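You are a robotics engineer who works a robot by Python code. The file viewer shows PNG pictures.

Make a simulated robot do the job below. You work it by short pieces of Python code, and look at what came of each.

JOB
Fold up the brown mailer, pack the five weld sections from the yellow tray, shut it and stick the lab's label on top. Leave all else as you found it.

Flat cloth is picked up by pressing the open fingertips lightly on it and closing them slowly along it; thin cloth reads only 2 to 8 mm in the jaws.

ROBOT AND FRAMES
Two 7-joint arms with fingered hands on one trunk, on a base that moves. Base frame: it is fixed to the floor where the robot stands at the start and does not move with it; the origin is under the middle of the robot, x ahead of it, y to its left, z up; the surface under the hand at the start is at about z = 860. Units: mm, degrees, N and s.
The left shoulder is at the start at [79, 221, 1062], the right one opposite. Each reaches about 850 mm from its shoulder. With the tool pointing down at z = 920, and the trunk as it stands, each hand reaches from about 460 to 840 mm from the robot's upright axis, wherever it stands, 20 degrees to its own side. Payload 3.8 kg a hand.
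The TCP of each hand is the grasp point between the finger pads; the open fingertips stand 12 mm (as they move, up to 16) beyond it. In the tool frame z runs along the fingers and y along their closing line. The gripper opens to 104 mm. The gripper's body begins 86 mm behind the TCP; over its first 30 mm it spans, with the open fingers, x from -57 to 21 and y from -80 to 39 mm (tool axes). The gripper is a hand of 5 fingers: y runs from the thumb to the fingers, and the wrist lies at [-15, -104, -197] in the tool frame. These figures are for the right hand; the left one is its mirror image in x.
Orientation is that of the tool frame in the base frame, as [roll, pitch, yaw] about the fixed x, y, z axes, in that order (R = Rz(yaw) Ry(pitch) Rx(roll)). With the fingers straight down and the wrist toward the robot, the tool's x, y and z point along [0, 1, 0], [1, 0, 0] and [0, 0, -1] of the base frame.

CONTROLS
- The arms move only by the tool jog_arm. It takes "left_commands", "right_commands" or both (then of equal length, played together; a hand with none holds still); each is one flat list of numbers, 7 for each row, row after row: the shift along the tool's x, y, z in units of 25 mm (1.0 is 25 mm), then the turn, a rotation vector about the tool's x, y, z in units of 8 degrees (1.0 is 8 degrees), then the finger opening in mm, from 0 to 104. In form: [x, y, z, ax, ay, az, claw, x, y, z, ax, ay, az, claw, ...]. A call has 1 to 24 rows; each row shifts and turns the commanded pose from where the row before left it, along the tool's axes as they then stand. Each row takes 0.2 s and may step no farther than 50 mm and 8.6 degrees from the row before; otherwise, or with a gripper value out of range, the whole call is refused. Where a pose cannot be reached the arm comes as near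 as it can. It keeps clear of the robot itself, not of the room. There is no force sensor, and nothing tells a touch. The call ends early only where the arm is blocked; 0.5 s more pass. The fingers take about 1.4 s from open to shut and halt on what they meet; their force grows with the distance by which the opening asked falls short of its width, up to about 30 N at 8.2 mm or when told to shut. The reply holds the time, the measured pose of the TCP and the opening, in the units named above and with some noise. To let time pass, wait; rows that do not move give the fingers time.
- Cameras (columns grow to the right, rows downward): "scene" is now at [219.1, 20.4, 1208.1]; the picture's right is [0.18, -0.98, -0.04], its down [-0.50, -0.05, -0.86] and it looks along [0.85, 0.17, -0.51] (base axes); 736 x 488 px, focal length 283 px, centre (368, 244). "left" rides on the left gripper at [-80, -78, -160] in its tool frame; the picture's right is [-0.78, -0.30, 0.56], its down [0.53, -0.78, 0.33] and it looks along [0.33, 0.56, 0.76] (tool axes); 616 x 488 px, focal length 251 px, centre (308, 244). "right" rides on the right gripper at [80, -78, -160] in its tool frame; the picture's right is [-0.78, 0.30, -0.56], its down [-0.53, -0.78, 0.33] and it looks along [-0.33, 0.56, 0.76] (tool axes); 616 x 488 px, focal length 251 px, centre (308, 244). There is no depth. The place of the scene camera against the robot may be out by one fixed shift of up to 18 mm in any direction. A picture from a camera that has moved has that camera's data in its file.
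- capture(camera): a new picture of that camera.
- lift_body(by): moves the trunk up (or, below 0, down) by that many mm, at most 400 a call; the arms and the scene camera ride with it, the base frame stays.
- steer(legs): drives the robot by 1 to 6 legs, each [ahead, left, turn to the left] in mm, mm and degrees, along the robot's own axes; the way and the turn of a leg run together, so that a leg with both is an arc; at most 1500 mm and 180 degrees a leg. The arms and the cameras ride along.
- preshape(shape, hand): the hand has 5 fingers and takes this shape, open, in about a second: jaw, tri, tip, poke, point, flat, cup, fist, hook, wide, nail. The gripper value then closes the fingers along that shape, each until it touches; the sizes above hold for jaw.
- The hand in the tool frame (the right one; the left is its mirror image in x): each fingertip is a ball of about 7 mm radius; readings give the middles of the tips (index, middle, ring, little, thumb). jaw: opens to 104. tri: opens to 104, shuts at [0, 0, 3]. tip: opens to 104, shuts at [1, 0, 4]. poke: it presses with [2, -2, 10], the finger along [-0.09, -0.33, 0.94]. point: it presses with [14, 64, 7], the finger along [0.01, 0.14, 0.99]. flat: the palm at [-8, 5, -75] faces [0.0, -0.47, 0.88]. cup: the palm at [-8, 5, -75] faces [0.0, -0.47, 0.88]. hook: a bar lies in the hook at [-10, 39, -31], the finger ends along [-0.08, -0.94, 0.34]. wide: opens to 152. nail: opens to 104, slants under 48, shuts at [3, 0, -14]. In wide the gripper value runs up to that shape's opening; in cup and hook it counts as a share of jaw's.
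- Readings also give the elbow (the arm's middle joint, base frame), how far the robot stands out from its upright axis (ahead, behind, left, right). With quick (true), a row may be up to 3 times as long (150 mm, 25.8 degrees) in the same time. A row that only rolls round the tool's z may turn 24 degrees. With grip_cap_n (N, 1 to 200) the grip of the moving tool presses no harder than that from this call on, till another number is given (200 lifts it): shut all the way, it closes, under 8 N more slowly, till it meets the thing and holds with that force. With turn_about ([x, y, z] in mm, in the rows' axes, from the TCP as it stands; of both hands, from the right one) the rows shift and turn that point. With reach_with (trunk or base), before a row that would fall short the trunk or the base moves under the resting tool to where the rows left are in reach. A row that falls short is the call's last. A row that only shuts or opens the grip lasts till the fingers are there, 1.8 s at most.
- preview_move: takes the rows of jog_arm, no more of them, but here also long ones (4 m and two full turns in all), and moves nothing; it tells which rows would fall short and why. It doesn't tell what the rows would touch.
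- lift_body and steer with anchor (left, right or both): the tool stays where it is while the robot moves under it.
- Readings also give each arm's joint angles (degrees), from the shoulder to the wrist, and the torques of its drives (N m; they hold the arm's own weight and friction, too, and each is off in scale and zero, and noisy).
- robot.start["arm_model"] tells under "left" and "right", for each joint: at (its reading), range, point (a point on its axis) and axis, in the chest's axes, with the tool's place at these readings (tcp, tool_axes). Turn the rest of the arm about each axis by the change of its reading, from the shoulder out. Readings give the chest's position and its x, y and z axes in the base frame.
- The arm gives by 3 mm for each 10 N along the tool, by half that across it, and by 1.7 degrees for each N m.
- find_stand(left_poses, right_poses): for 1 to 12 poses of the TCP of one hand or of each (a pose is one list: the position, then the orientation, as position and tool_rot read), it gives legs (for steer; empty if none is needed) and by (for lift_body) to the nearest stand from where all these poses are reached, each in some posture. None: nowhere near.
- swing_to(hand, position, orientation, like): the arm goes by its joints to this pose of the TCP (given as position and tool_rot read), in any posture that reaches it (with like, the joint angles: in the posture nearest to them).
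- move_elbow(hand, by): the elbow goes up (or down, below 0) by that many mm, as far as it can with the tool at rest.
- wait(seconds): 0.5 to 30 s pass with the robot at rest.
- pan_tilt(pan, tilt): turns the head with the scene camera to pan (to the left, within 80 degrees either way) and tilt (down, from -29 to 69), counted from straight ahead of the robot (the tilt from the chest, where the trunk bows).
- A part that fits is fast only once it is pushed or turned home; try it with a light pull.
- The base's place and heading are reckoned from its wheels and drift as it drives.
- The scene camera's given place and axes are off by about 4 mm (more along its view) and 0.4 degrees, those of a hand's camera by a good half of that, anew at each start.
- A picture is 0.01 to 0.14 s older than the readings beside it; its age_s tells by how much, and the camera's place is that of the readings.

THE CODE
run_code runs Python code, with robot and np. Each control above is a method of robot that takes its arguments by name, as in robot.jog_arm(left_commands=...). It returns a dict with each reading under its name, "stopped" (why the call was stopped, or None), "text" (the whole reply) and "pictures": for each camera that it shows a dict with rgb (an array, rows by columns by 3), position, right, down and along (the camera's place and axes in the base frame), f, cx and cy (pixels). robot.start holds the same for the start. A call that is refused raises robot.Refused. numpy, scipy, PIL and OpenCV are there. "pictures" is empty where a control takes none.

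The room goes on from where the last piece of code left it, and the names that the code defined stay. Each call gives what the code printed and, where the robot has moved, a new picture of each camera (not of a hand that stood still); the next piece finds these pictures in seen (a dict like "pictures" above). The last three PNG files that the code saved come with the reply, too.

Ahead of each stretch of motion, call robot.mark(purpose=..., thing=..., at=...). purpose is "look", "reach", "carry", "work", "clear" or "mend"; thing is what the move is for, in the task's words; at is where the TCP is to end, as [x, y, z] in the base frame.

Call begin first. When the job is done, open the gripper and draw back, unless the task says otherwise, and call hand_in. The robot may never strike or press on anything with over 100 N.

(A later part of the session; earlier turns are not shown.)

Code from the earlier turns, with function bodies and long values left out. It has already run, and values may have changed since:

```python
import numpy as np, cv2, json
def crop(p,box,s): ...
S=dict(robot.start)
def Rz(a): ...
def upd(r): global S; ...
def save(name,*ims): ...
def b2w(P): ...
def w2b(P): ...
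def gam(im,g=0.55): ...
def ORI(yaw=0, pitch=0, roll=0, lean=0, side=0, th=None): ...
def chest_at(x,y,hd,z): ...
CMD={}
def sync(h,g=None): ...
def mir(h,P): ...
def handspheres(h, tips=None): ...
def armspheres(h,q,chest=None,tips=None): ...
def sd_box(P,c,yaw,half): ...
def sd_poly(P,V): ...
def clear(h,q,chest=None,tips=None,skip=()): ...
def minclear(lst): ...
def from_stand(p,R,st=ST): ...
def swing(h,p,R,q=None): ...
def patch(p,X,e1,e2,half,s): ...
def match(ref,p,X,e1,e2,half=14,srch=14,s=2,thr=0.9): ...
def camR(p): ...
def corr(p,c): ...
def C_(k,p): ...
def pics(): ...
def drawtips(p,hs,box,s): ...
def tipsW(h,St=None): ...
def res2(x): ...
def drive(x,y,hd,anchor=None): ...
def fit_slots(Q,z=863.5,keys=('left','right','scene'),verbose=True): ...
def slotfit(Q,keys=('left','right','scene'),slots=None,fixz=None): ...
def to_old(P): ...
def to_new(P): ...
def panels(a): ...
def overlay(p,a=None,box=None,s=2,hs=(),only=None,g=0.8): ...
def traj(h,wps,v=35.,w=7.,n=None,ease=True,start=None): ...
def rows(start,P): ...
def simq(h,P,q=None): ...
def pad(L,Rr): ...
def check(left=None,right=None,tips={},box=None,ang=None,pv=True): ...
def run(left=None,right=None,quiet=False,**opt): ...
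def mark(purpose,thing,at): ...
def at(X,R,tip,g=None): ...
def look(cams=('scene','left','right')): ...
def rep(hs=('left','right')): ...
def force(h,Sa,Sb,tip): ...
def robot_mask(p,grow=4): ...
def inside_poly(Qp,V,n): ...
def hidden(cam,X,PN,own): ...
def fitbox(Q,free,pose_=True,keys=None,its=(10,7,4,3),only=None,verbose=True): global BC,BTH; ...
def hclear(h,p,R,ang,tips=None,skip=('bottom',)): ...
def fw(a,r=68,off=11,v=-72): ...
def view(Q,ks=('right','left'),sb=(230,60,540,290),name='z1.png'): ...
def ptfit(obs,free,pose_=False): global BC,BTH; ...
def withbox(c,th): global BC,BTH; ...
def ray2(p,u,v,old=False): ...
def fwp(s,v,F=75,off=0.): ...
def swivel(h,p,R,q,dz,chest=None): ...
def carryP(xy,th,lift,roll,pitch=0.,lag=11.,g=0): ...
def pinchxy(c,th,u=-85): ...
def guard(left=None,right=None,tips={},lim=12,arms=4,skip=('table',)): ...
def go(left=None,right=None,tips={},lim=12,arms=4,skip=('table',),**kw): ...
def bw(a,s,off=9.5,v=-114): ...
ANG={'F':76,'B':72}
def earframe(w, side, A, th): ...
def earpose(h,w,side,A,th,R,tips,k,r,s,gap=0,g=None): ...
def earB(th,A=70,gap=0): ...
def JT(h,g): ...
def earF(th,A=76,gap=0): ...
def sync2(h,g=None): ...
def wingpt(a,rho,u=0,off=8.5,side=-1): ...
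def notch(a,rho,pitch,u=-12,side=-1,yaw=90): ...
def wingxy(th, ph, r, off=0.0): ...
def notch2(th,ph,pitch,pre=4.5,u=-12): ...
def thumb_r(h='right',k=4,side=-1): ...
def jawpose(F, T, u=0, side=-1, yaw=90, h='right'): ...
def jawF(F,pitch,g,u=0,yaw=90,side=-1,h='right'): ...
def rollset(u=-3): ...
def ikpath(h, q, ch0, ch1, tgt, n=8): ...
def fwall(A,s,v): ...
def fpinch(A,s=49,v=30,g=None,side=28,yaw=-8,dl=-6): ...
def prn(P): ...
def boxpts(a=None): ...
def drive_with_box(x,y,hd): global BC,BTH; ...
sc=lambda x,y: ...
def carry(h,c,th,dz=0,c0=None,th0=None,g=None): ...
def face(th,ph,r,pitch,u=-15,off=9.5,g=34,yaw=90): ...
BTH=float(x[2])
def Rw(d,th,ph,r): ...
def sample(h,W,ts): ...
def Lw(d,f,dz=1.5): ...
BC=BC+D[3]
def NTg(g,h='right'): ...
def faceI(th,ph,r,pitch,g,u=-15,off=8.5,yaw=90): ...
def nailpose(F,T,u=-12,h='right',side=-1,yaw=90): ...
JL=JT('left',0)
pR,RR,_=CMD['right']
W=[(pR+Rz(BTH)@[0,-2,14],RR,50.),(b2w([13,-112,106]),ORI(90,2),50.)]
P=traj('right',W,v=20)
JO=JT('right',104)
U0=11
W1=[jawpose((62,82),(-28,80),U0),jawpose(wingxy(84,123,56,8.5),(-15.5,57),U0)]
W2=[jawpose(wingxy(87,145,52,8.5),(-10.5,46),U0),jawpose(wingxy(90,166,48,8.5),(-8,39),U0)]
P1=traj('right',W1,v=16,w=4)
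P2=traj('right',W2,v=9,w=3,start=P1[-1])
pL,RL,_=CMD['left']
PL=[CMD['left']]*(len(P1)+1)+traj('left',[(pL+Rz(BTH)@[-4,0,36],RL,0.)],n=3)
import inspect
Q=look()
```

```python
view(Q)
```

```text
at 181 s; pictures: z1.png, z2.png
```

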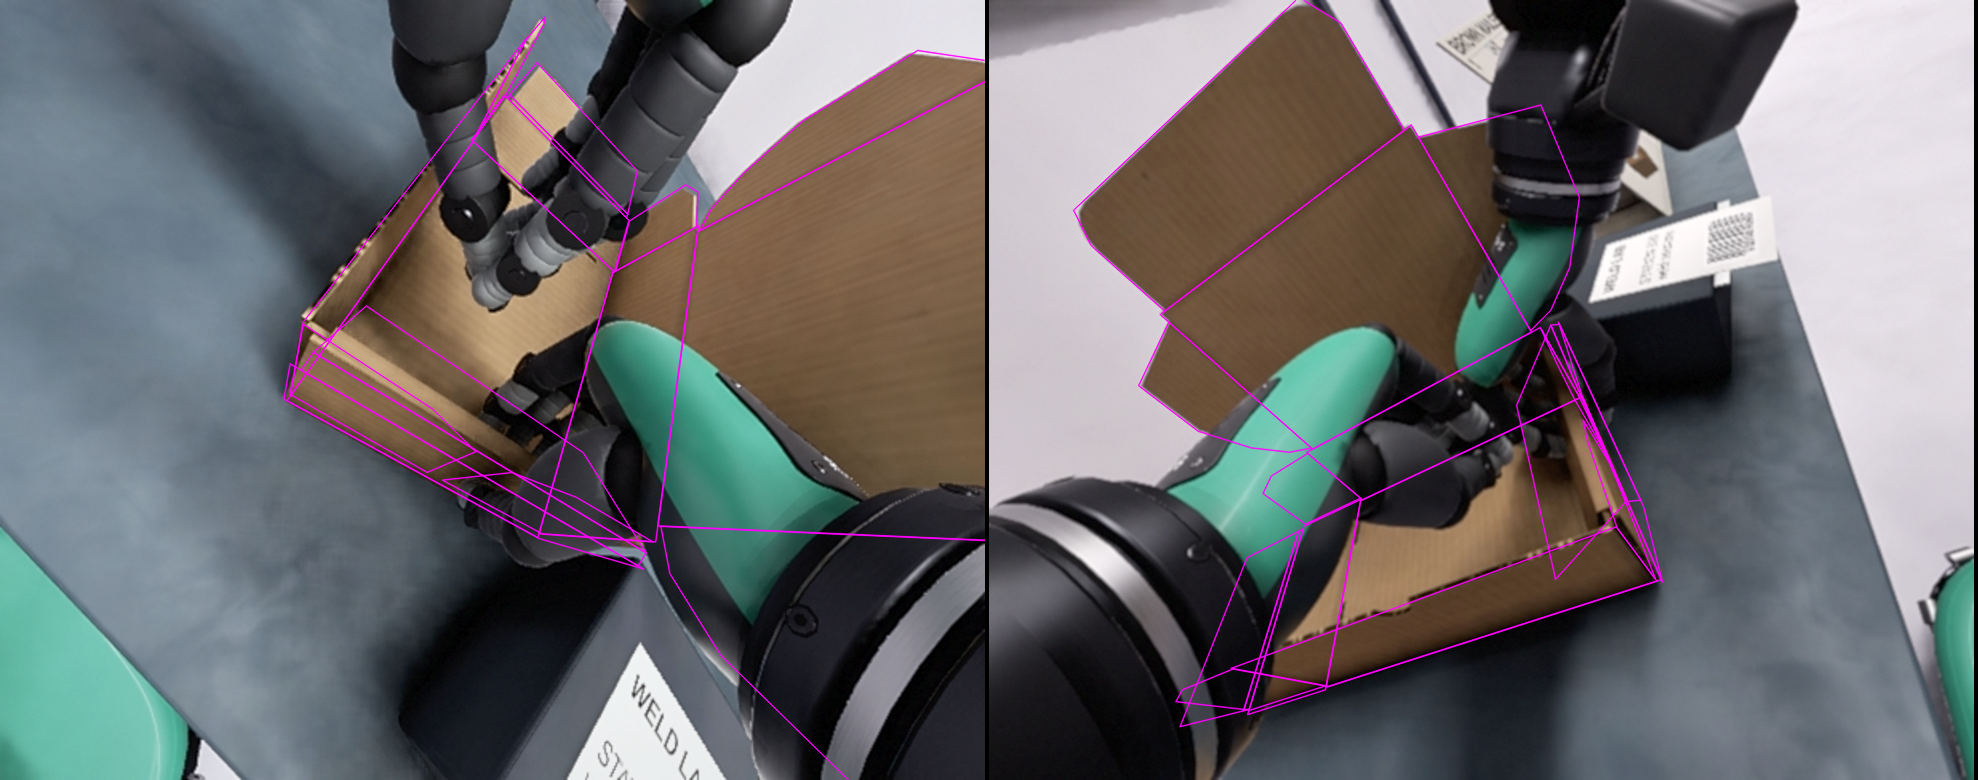

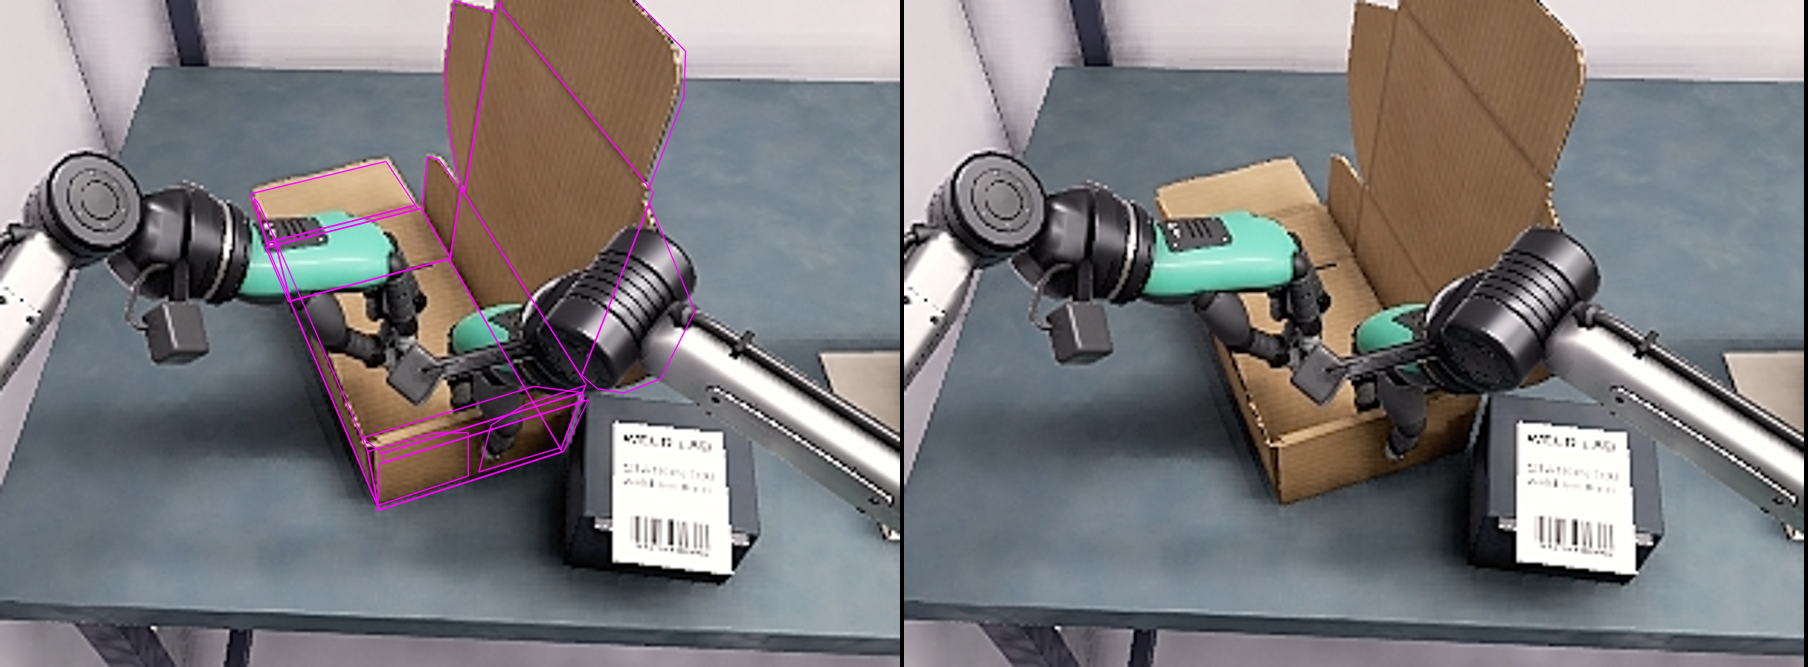

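```python
rep()
print(CMD['right'][2], w2b(CMD['right'][0]))
save('z1.png',gam(crop(Q['left'],(280,180,460,400),5),.6),gam(crop(Q['right'],(160,170,420,380),4),.6))
```

```text
L box [-46.7 -77.3 105. ] err [ 0.7  0.9 -0.6] [ 1.1  0.  -0.3] rot [-0.   0.1  0. ] g 0.1 q [ 19.  25. -19.  97.  71. -64. -39.] elb [ 238.  587. 1052.]
    tips [-41.7 -83.2 103.2] [-43.2 -66.  101.2] [-43.7 -49.3 102.5] [-46.  -33.5 111.9] [-45.4 -76.1 105.2] tq [11.64, 0.71, 3.34, 6.03, 0.67, 0.72, 0.05]
R box [  11.  -116.9   42. ] err [-1.4 -0.3  0.1] [-1.  -0.9  0.6] rot [ 0.3 -0.  -0.6] g 33.5 q [ 42.  25. -62.  96.  30. -66.  32.] elb [ 321.  -73. 1100.]
    tips [  5.8 -93.8  36. ] [ 22.2 -93.4  35.9] [ 39.6 -96.4  39.1] [ 54.3 -94.5  52.1] [  10.9 -137.2   41.4] tq [11.96, 1.87, 5.24, 3.97, -0.37, 0.15, 0.06]
t 178.8 chest [89.9, 251.4, 1300.0]
19.4194101787283 [  12.2 -116.3   41.6]
at 181 s; pictures: z1.png
```

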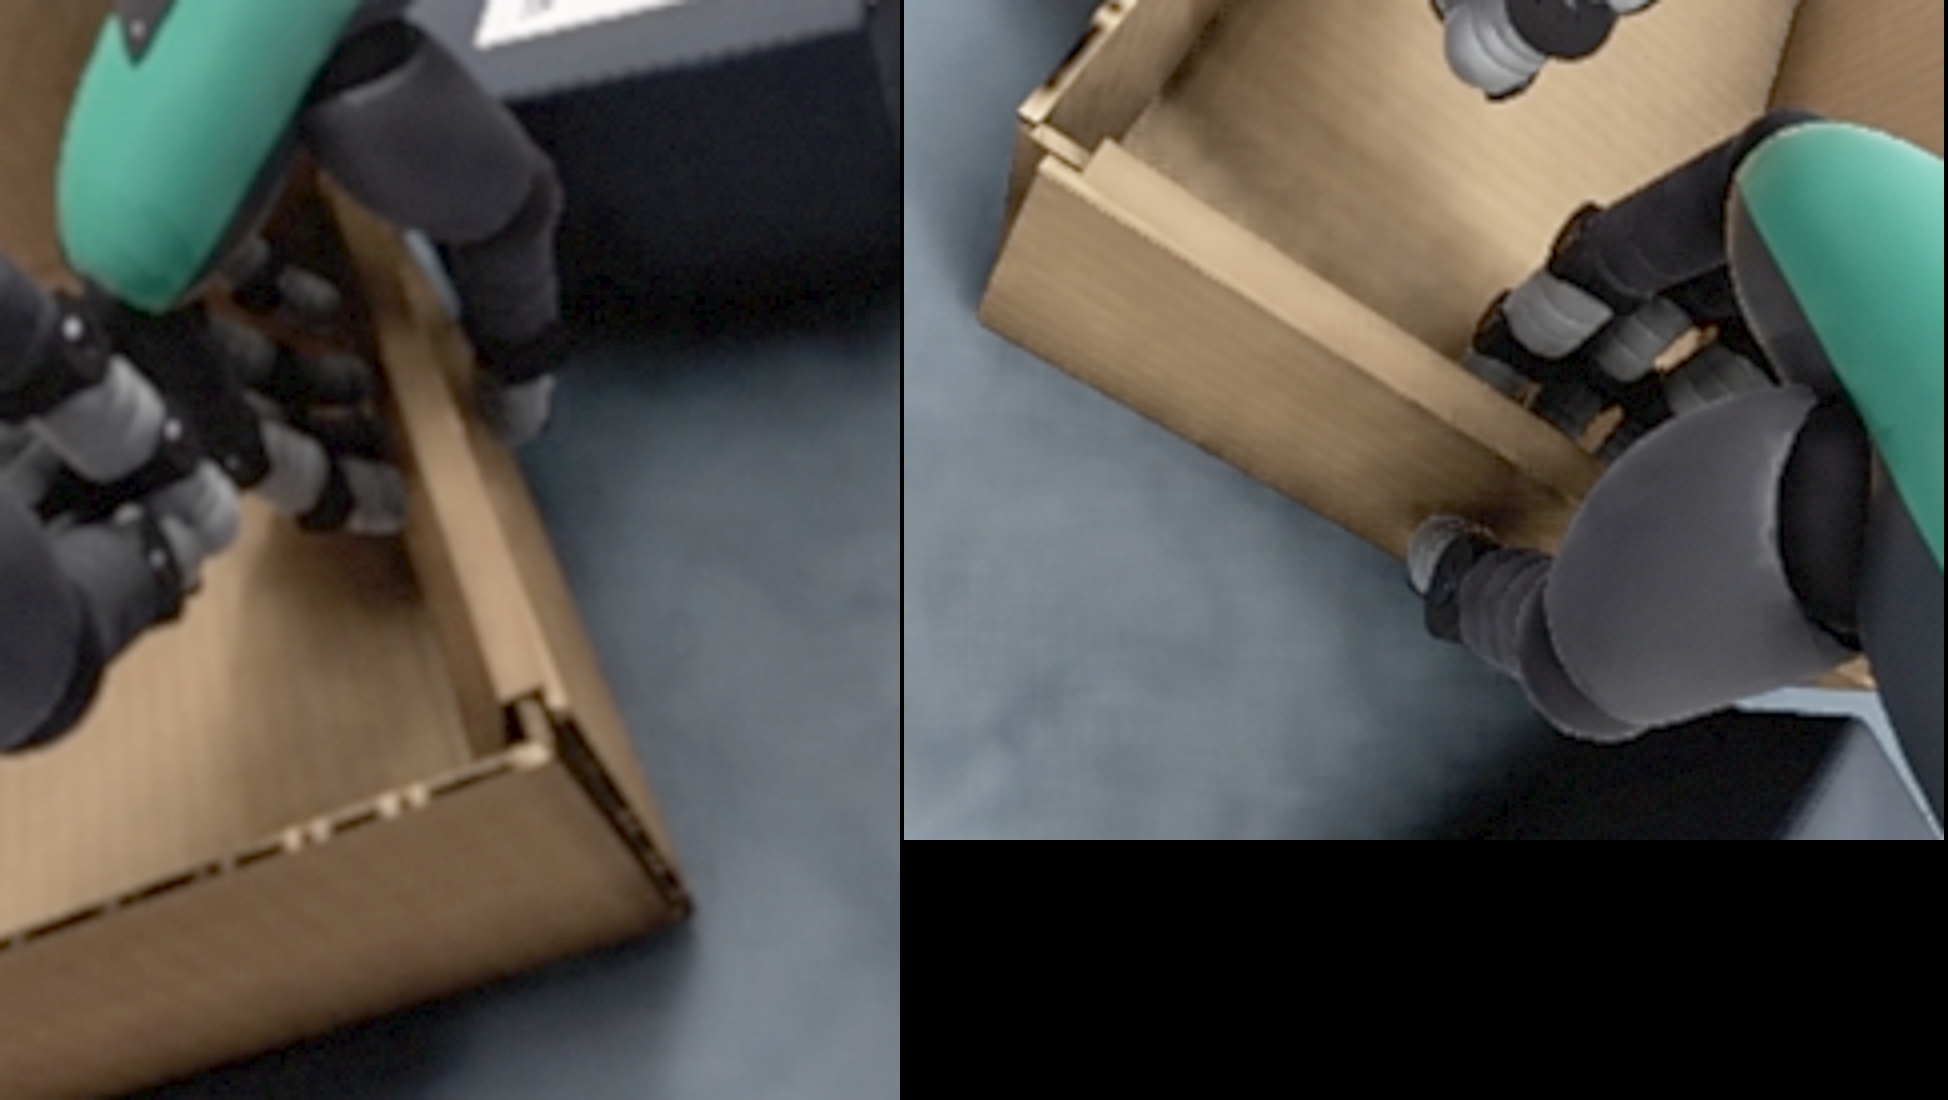

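```python
BC=np.array([681.5,314.4]); BTH=-61.3
ANG.update(Sr=86,Ir=158,F=85.5,B=85.3)
p,R,g=CMD['right']; print(w2b(p))
tgt=p+Rz(BTH)@np.array([0,-5,-8.])
mark('work','right inner wall of the mailer',tgt)
P=traj('right',[(tgt,R,0)],n=5); P=[(a,b,0.) for a,b,c in P]+[(tgt,R,0.)]*4
S0=dict(S)
r=run(right=P,grip_cap_n=200)
print(force('right',S,S0,np.zeros(3)))
Q=look()
save('z1.png',gam(crop(Q['left'],(280,180,460,400),5),.6),gam(crop(Q['right'],(160,170,420,380),4),.6))
```

```text
[  11.3 -113.1   41.6]
L box [-48.9 -74.1 104.8] err [-0.5 -0.4 -1.4] [-0.3  1.1 -0. ] rot [-0.  -0.  -0.1] g 0.1 q [ 19.  25. -19.  97.  71. -64. -39.] elb [ 238.  587. 1052.]
    tips [-43.9 -80.  102.9] [-45.3 -62.8 100.9] [-45.8 -46.1 102.2] [-48.1 -30.3 111.6] [-47.6 -72.9 105. ] tq [11.78, 1.57, 3.31, 6.04, 0.67, 0.75, 0.1]
R box [   7.4 -115.7   39.1] err [-3.9  1.8  5.3] [-3.7  2.9  5.7] rot [ 0.8 -0.  -0.5] g 13.2 q [ 41.  26. -62.  96.  30. -66.  32.] elb [ 318.  -70. 1099.]
    tips [   6.1 -104.    36.7] [  18.3 -104.2   36.4] [  34.4 -103.7   38. ] [  49.1 -103.6   50.3] [   8.1 -122.4   39.7] tq [9.33, 3.41, 3.06, 1.66, -0.06, -0.68, 0.04]
t 183.3 chest [90.0, 253.2, 1300.0]
(array([-0.4,  1.4,  6.2]), array([ 0.6,  0. ,  0.1, -0.4,  0.1, -0. ,  0.1]))
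at 183 s; pictures: scene, right, z1.png
```

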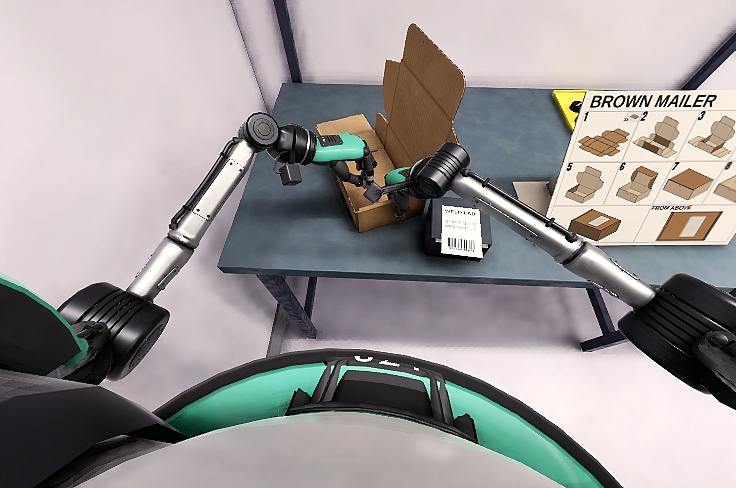

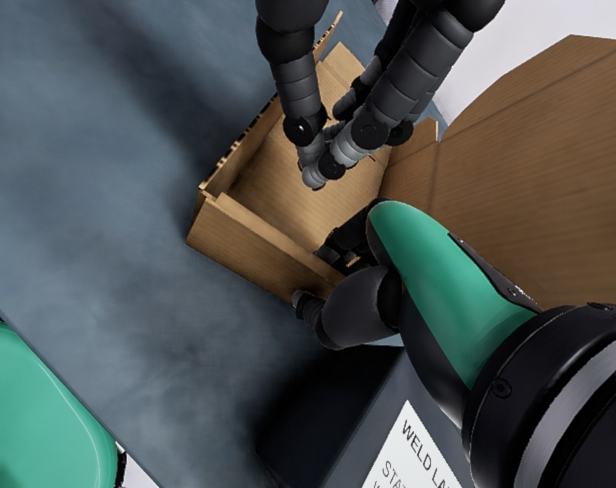

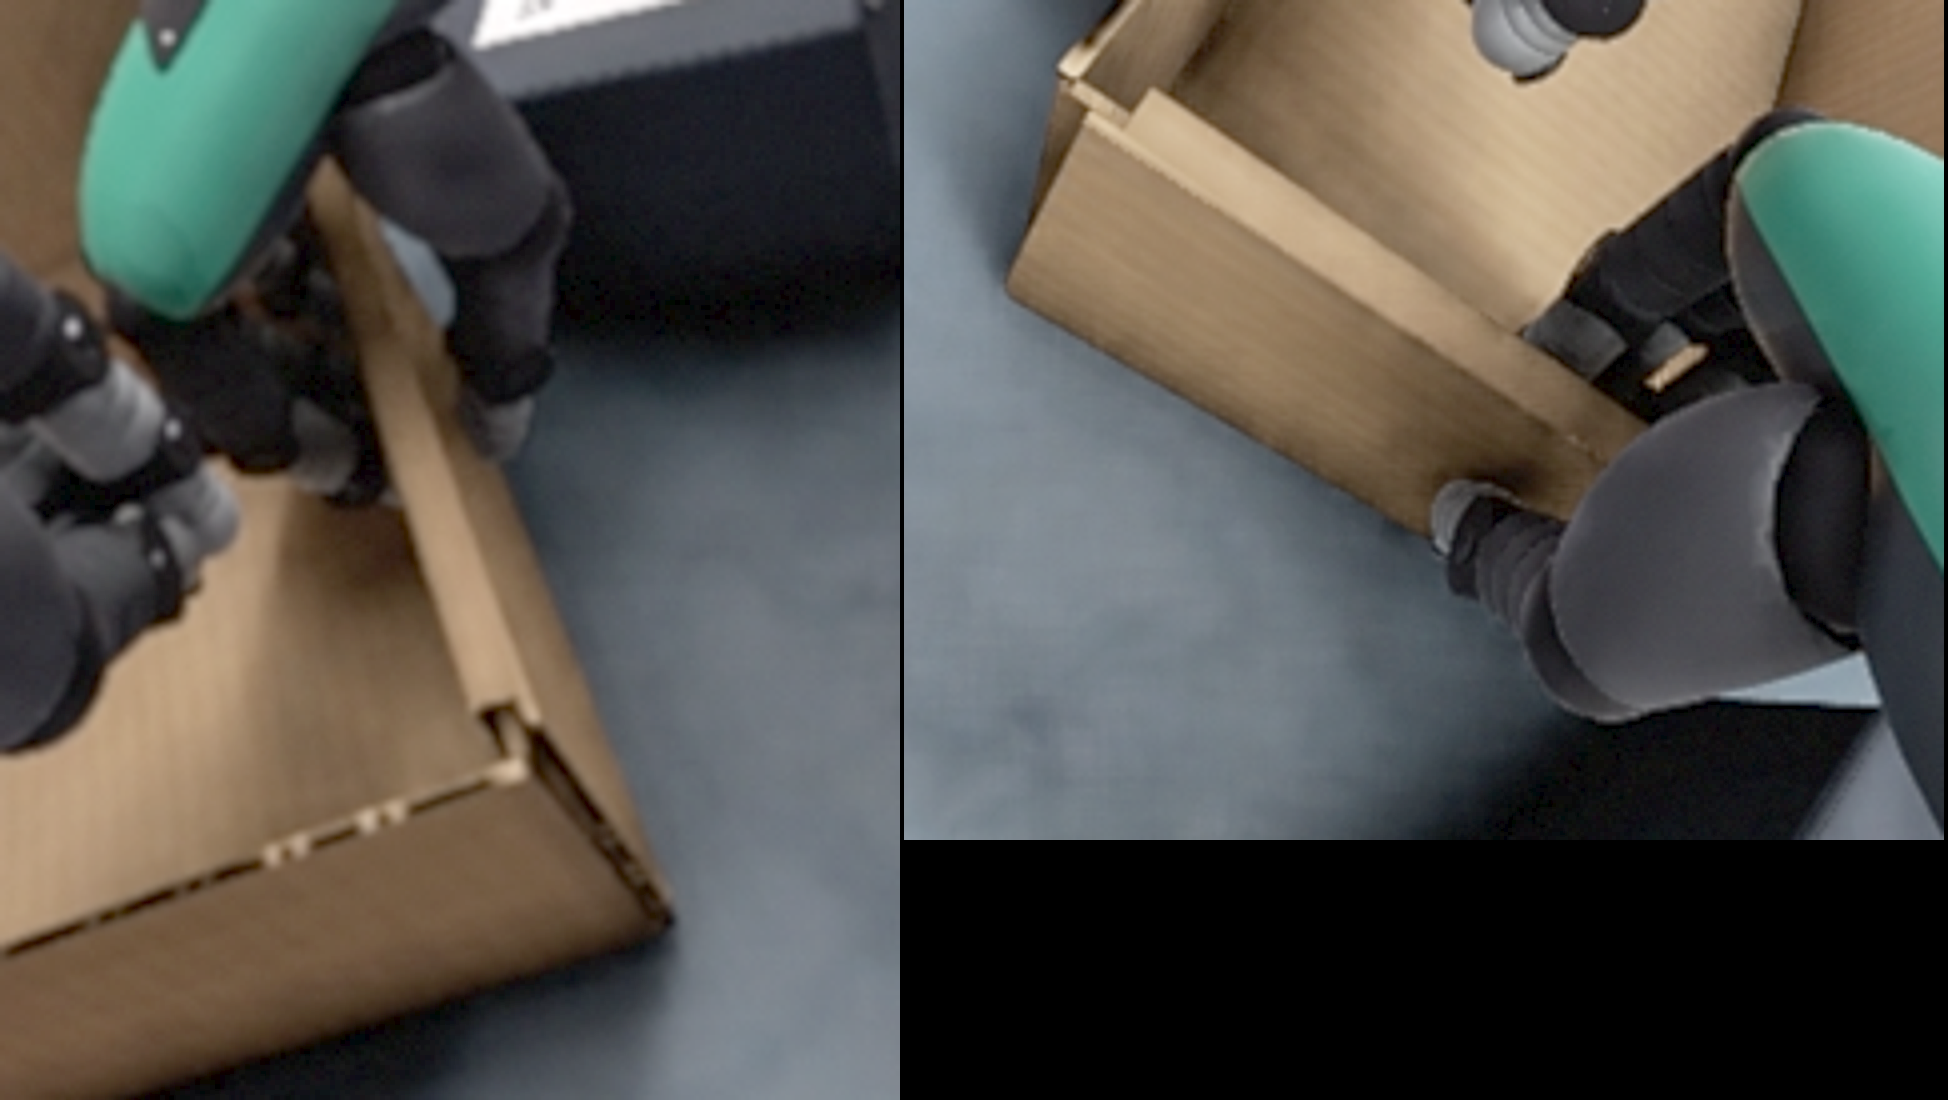

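```python
print(r['text'])
ANG.update(Sr=90,Ir=176)
fitbox(Q,['F','B','Sr'])
view(Q)
```

```text
t: 183.3
left_position: [592.4, 321.4, 965.6]
left_tool_rot: [160.0, 8.0, 29.5]
left_grip_width: 0.1
left_shape: jaw
left_fingertips: [[-5.7, 3.7, 4.2], [11.6, 2.7, 3.4], [28.0, 3.7, -0.1], [42.4, 5.7, -11.6], [1.1, 1.3, 0.1]]
left_joint angles: [18.8, 24.8, -19.4, 97.4, 70.7, -64.0, -39.1]
left_joint torques: [11.78, 1.57, 3.31, 6.04, 0.67, 0.75, 0.1]
left_elbow: [238.4, 587.4, 1051.9]
right_position: [583.0, 252.1, 900.4]
right_tool_rot: [-176.3, 0.0, 118.3]
right_grip_width: 13.2
right_shape: jaw
right_fingertips: [[1.4, 11.9, 1.6], [-10.8, 11.8, 1.9], [-26.9, 12.3, 0.3], [-41.6, 11.7, -12.0], [-0.7, -6.7, -0.2]]
right_joint angles: [41.3, 25.8, -62.5, 96.4, 29.7, -65.7, 32.5]
right_joint torques: [9.33, 3.41, 3.06, 1.66, -0.06, -0.68, 0.04]
right_elbow: [318.1, -70.2, 1099.4]
right joints allow a turn about the tool's z of: [80.0, -110.0]
trunk travel left (down, up): [-369.0, 87.0]
robot x, y, heading: [112.4, 256.1, 0.2]
stands out: [541.0, 349.0, 408.0, 399.0]
chest position: [90.0, 253.2, 1300.0]
chest axes: [[0.9998, 0.0021, -0.0204], [-0.0022, 1.0, -0.0007], [0.0204, 0.0007, 0.9998]]
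head pan, tilt: [8.1, 57.9]
fit [687.5 319.5] -61.56 {'F': 85.2, 'B': 84.9, 'L': -0.9, 'eBr': 88, 'eFr': 88, 'K': -0.0, 'Sr': 88.9, 'Ir': 176} n {'scene': 110, 'left': 26, 'right': 53} med 0.42 {'F': 17, 'B': 0, 'Sr': 27}
at 183 s; pictures: z1.png, z2.png
```

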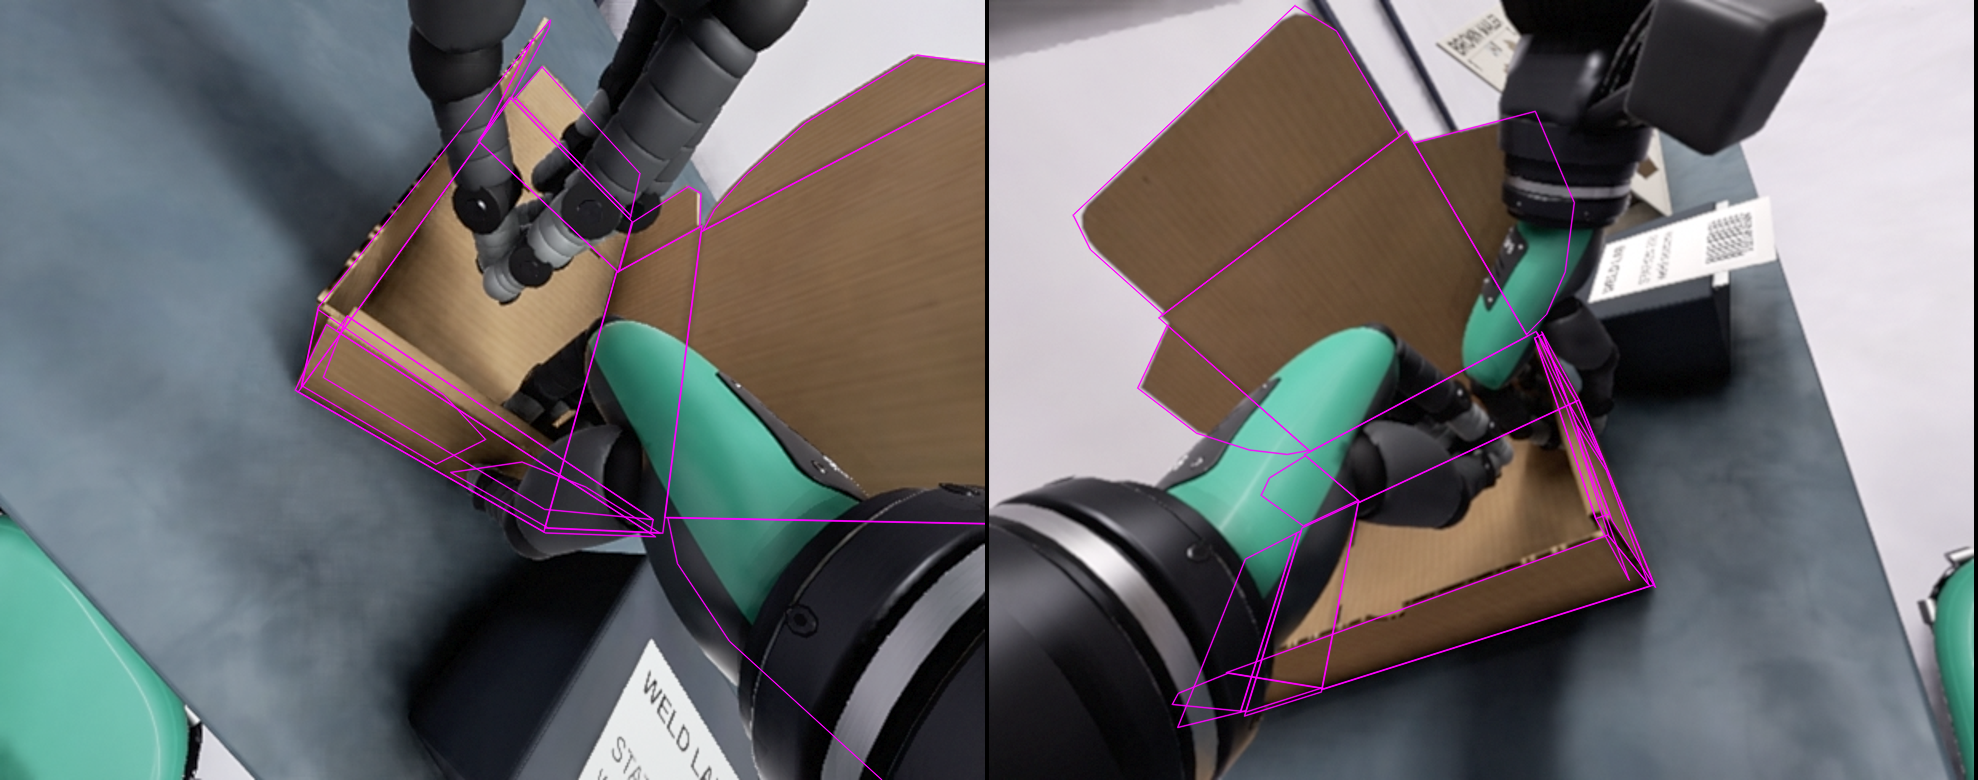

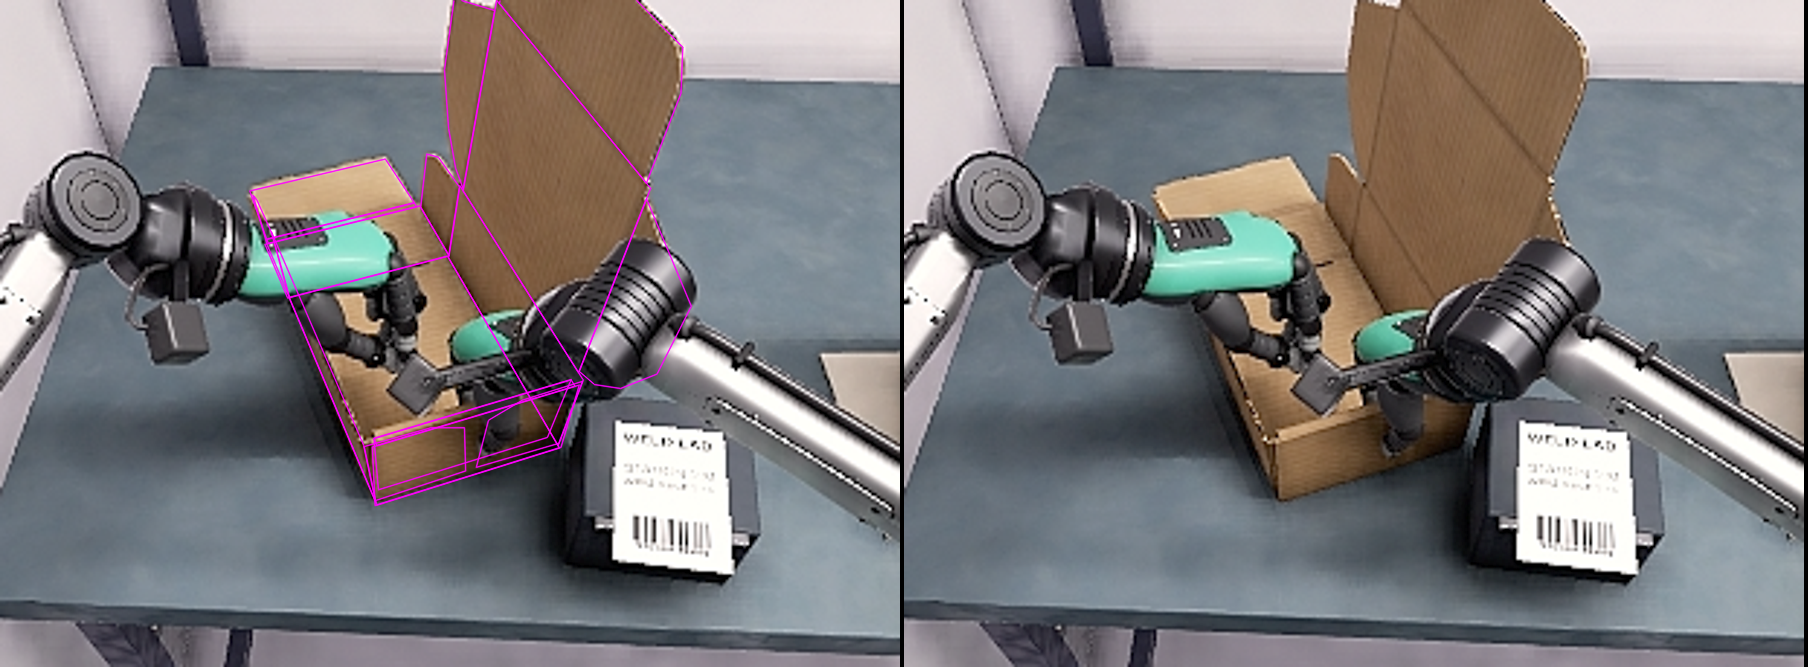

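```python
rep()
print(r.keys())
pL,RL,gL=CMD['left']
TL=np.array(S['left_fingertips'])
print(w2b(pL), (TL@RL.T)@Rz(BTH))
for u in (-58,-50):
  for sd in (-8,-20,-30):
    R=ORI(0,20,side=sd)
    W=[at((u,-108,102),R,TL[0],0),at((u,-118,97),R,TL[0],0),at((u,-118,84),R,TL[0],0)]
    P=traj('left',W,v=12)
    print(u,sd,(TL@R.T)@Rz(BTH))
    check(left=P,tips={'left':TL,'right':np.array(S['right_fingertips'])},box=True,pv=False)
```

```text
L box [-46.9 -82.  104.8] err [-0.5 -0.4 -1.4] [-0.3  1.1 -0. ] rot [-0.  -0.  -0.1] g 0.1 q [ 19.  25. -19.  97.  71. -64. -39.] elb [ 238.  587. 1052.]
    tips [-41.8 -87.9 102.9] [-43.4 -70.7 100.9] [-43.9 -54.  102.2] [-46.3 -38.2 111.6] [-45.6 -80.8 105. ] tq [11.78, 1.57, 3.31, 6.04, 0.67, 0.75, 0.1]
R box [   9.6 -123.4   39.1] err [-3.9  1.8  5.3] [-3.7  2.9  5.7] rot [ 0.8  0.  -0.5] g 13.2 q [ 41.  26. -62.  96.  30. -66.  32.] elb [ 318.  -70. 1099.]
    tips [   8.3 -111.6   36.7] [  20.5 -111.8   36.4] [  36.6 -111.2   38. ] [  51.3 -111.1   50.3] [  10.3 -130.1   39.7] tq [9.33, 3.41, 3.06, 1.66, -0.06, -0.68, 0.04]
t 183.3 chest [90.0, 253.2, 1300.0]
dict_keys(['stopped', 'text', 't', 'left_position', 'left_tool_rot', 'left_grip_width', 'left_shape', 'left_fingertips', 'left_joint angles', 'left_joint torques', 'left_elbow', 'right_position', 'right_tool_rot', 'right_grip_width', 'right_shape', 'right_fingertips', 'right_joint angles', 'right_joint torques', 'right_elbow', "right joints allow a turn about the tool's z of", 'trunk travel left (down, up)', 'robot x, y, heading', 'stands out', 'chest position', 'chest axes', 'head pan, tilt', 'pictures'])
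[-46.5 -82.4 105.5] [[ 5.  -5.9 -1.9]
 [ 3.5 11.2 -3.9]
 [ 2.9 28.  -2.6]
 [ 0.5 43.8  6.8]
 [ 1.2  1.2  0.2]]
-58 -8 [[ 4.9 -6.  -1.9]
 [ 3.7 11.2 -3.9]
 [ 3.4 27.9 -2.6]
 [ 1.4 43.8  6.8]
 [ 1.3  1.1  0.2]]
left 6 rows; ikerr 0.0 margin [ 78.  48. 128.  40.  93.  51. 132.] q end [ 12.  27. -19. 103.  71. -62. -40.] elbow [ 206.  597. 1044.]
    {'table': (76, 'f1', 5), 'printer': (108, 'f0', 5), 'label': (125, 'f0', 5), 'card': (351, 'f0', 0), 'wall': (51, 'upper', 3)}
    arms apart (21, 'f0', 'palm', 0)
    box left {'spr': (-3, 'f0', 5), 'Ir': (-3, 'f0', 5), 'eFr': (-1, 'f0', 5), 'Sr': (0, 'f0', 5), 'F': (13, 'thumb', 5)}
-58 -20 [[ 4.9 -6.3 -0.6]
 [ 3.7 10.1 -6.1]
 [ 3.4 26.8 -8.3]
 [ 1.4 44.2 -2.4]
 [ 1.3  1.2 -0. ]]
left 6 rows; ikerr 0.0 margin [ 81.  48. 128.  47.  86.  46. 134.] q end [ 15.  25. -18.  95.  78. -68. -38.] elbow [ 223.  588. 1045.]
    {'table': (70, 'f2', 5), 'printer': (109, 'f0', 5), 'label': (127, 'f0', 5), 'card': (352, 'f0', 0), 'wall': (61, 'upper', 1)}
    arms apart (21, 'f0', 'palm', 0)
    box left {'spr': (-3, 'f0', 5), 'Ir': (-3, 'f0', 5), 'eFr': (-1, 'f0', 5), 'Sr': (0, 'f0', 5), 'F': (12, 'thumb', 5)}
-58 -30 [[  4.9  -6.3   0.5]
 [  3.7   8.9  -7.8]
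 [  3.4  24.9 -12.8]
 [  1.4  43.1 -10.1]
 [  1.3   1.1  -0.2]]
left 7 rows; ikerr 0.0 margin [ 84.  46. 128.  48.  81.  42. 134.] q end [ 18.  23. -17.  88.  83. -72. -36.] elbow [ 236.  580. 1047.]
    {'table': (65, 'f2', 6), 'printer': (110, 'f0', 6), 'label': (127, 'f0', 6), 'card': (351, 'f0', 0), 'wall': (64, 'upper', 0)}
    arms apart (20, 'f0', 'palm', 0)
    box left {'spr': (-3, 'f0', 6), 'Ir': (-3, 'f0', 6), 'eFr': (-1, 'f0', 6), 'Sr': (0, 'f0', 6), 'F': (10, 'thumb', 6)}
-50 -8 [[ 4.9 -6.  -1.9]
 [ 3.7 11.2 -3.9]
 [ 3.4 27.9 -2.6]
 [ 1.4 43.8  6.8]
 [ 1.3  1.1  0.2]]
left 5 rows; ikerr 0.0 margin [ 79.  48. 127.  41.  93.  51. 132.] q end [ 13.  26. -20. 102.  70. -62. -40.] elbow [ 211.  592. 1043.]
    {'table': (76, 'f1', 4), 'printer': (101, 'f0', 4), 'label': (118, 'f0', 4), 'card': (346, 'f0', 3), 'wall': (56, 'upper', 2)}
    arms apart (18, 'f1', 'palm', 4)
    box left {'eFr': (-1, 'f0', 4), 'Sr': (0, 'f0', 4), 'spr': (-3, 'f0', 4), 'Ir': (-3, 'f0', 4), 'F': (17, 'thumb', 4)}
-50 -20 [[ 4.9 -6.3 -0.6]
 [ 3.7 10.1 -6.1]
 [ 3.4 26.8 -8.3]
 [ 1.4 44.2 -2.4]
 [ 1.3  1.2 -0. ]]
left 5 rows; ikerr 0.0 margin [ 82.  47. 128.  47.  87.  46. 134.] q end [ 16.  24. -18.  94.  77. -68. -37.] elbow [ 227.  583. 1045.]
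    {'table': (70, 'f2', 4), 'printer': (102, 'f0', 4), 'label': (119, 'f0', 4), 'card': (348, 'f0', 3), 'wall': (64, 'upper', 0)}
    arms apart (18, 'f1', 'palm', 4)
    box left {'eFr': (-1, 'f0', 4), 'Sr': (0, 'f0', 4), 'spr': (-3, 'f0', 4), 'Ir': (-3, 'f0', 4), 'F': (15, 'thumb', 4)}
-50 -30 [[  4.9  -6.3   0.5]
 [  3.7   8.9  -7.8]
 [  3.4  24.9 -12.8]
 [  1.4  43.1 -10.1]
 [  1.3   1.1  -0.2]]
left 7 rows; ikerr 0.0 margin [ 85.  45. 128.  48.  81.  42. 134.] q end [ 19.  22. -18.  87.  83. -72. -35.] elbow [ 241.  575. 1047.]
    {'table': (65, 'f2', 6), 'printer': (102, 'f0', 6), 'label': (120, 'f0', 6), 'card': (349, 'f0', 0), 'wall': (65, 'upper', 0)}
    arms apart (18, 'f0', 'palm', 0)
    box left {'spr': (-3, 'f0', 6), 'Ir': (-3, 'f0', 6), 'eFr': (-1, 'f0', 6), 'Sr': (0, 'f0', 6), 'F': (14, 'thumb', 6)}
at 183 s; pictures: none, as the robot has not moved
```

```python
R=ORI(0,20,side=-10); u=-46
W=[at((u,-110,102),R,TL[0],0),at((u,-118.5,96),R,TL[0],0),at((u,-118.5,80),R,TL[0],0)]
P=traj('left',W,v=9)
mark('work','top of the right inner wall',W[-1][0])
S0=dict(S); Q0=Q
r=run(left=P+[P[-1]]*2)
print(force('left',S,S0,TL[0])); print(r['text'][:100])
Q=look()
save('z1.png',gam(crop(Q['left'],(240,160,440,380),4.5),.6),gam(crop(Q['right'],(160,150,400,380),4.3),.6))
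```

```text
L box [ -48.6 -111.8   88.1] err [2.9 0.4 6.6] [1.7 0.9 6.3] rot [ 0.2 -0.9  0.2] g 0.1 q [ 14.  25. -20. 100.  71. -62. -40.] elb [ 214.  589. 1042.]
    tips [ -43.7 -117.8   86.5] [ -44.9 -100.7   84. ] [-45.2 -83.9  84.7] [-47.5 -67.8  93.6] [ -47.4 -110.6   88.3] tq [5.29, 3.27, 0.82, 2.01, -0.84, -0.23, -0.21]
R box [  12.1 -123.3   38.2] err [-0.8  2.5  4.9] [-1.8  2.4  4.2] rot [ 0.8  0.  -0.5] g 12.1 q [ 41.  26. -62.  96.  30. -66.  32.] elb [ 317.  -71. 1098.]
    tips [   7.5 -111.5   33.9] [  23.  -111.7   35.5] [  39.1 -111.1   37.1] [  55.7 -111.5   50. ] [  11.2 -130.6   38.7] tq [8.52, 2.72, 2.51, 2.68, 0.31, -0.94, 0.06]
t 185.3 chest [88.8, 252.8, 1298.8]
(array([-1.2, -0.1, 11.8]), array([-1.6,  0.1,  0.2,  0.1,  0.1,  0. , -0. ]))
t: 185.3
left_position: [566.1, 308.4, 949.8]
left_tool_rot: [159.1, 9.8, 28.5]
left_grip_width: 0.1
at 185 s; pictures: scene, left, z1.png
```

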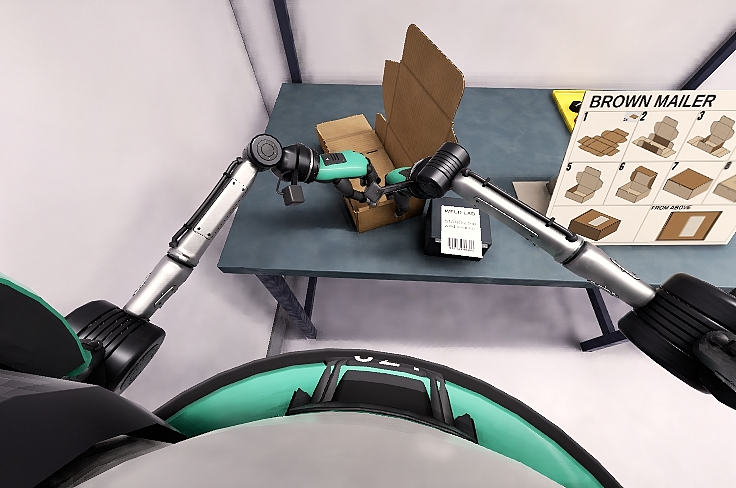

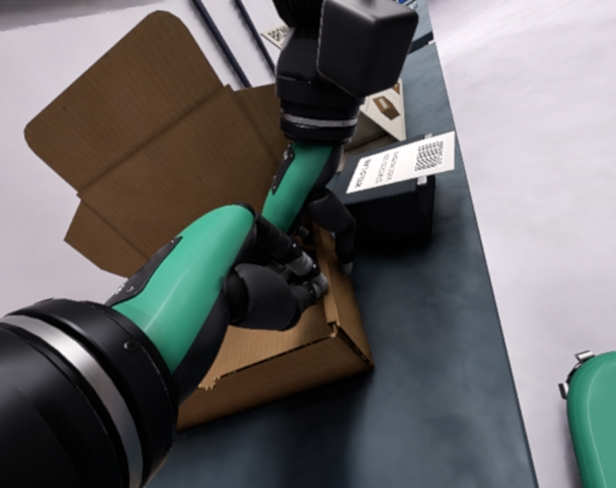

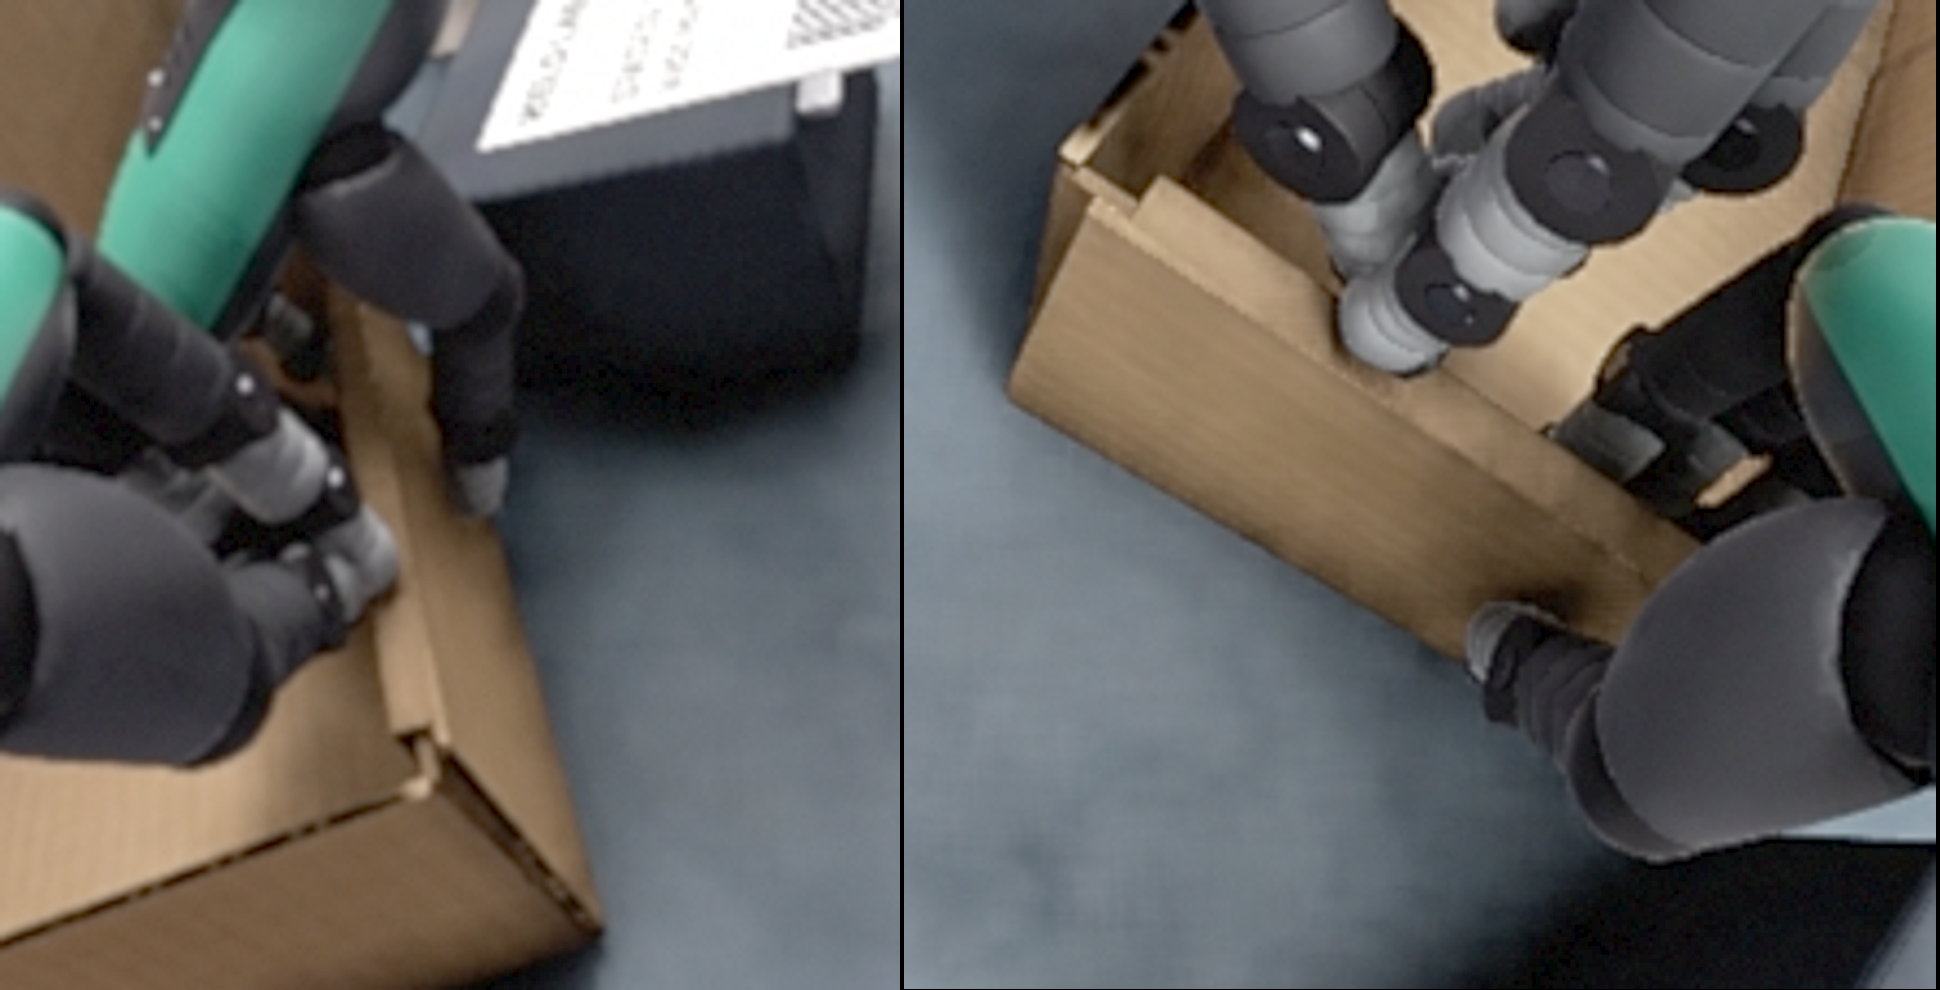

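```python
Q1=Q
R=CMD['left'][1]
PL=traj('left',[at((-46,-116,100),R,TL[0],0)],n=4)
p,Rr,g=CMD['right']
tg=p+Rz(BTH)@np.array([0,3,5.])
PR=traj('right',[(tg,Rr,0)],n=4); PR=[(a,b,30.) for a,b,c in PR]
mark('work','check that the right tabs hold',tg)
r=run(left=PL+[PL[-1]]*2,right=PR+[PR[-1]]*2)
Q=look()
save('z1.png',gam(crop(Q['left'],(240,160,440,380),4.5),.6),gam(crop(Q['right'],(160,150,400,380),4.3),.6))
```

```text
L box [ -49.2 -109.2  100.7] err [ 1.4  0.8 -1. ] [ 2.   0.5 -0.9] rot [ 0.1 -0.2  0.1] g 0.1 q [ 15.  26. -20. 102.  71. -64. -37.] elb [ 221.  589. 1046.]
    tips [ -44.2 -115.3   99.1] [-45.5 -98.2  96.5] [-45.8 -81.4  97.3] [-47.9 -65.3 106.1] [ -47.9 -108.1  100.9] tq [11.03, 0.69, 3.42, 5.84, 0.69, 0.72, 0.02]
R box [  13.5 -122.8   38.3] err [ 0.6 -0.2 -0.8] [-0.5  0.   0.2] rot [ 0.3 -0.  -0.7] g 30.9 q [ 42.  26. -62.  96.  30. -66.  32.] elb [ 321.  -69. 1099.]
    tips [   7.2 -101.    32.8] [  24.3 -100.6   31.7] [  40.6 -100.9   36.4] [ 56.3 -98.4  47.9] [  13.1 -145.8   36.7] tq [13.26, 0.17, 5.87, 4.68, -0.3, 0.5, 0.12]
t 186.9 chest [90.5, 251.6, 1299.4]
at 187 s; pictures: scene, right, left, z1.png
```

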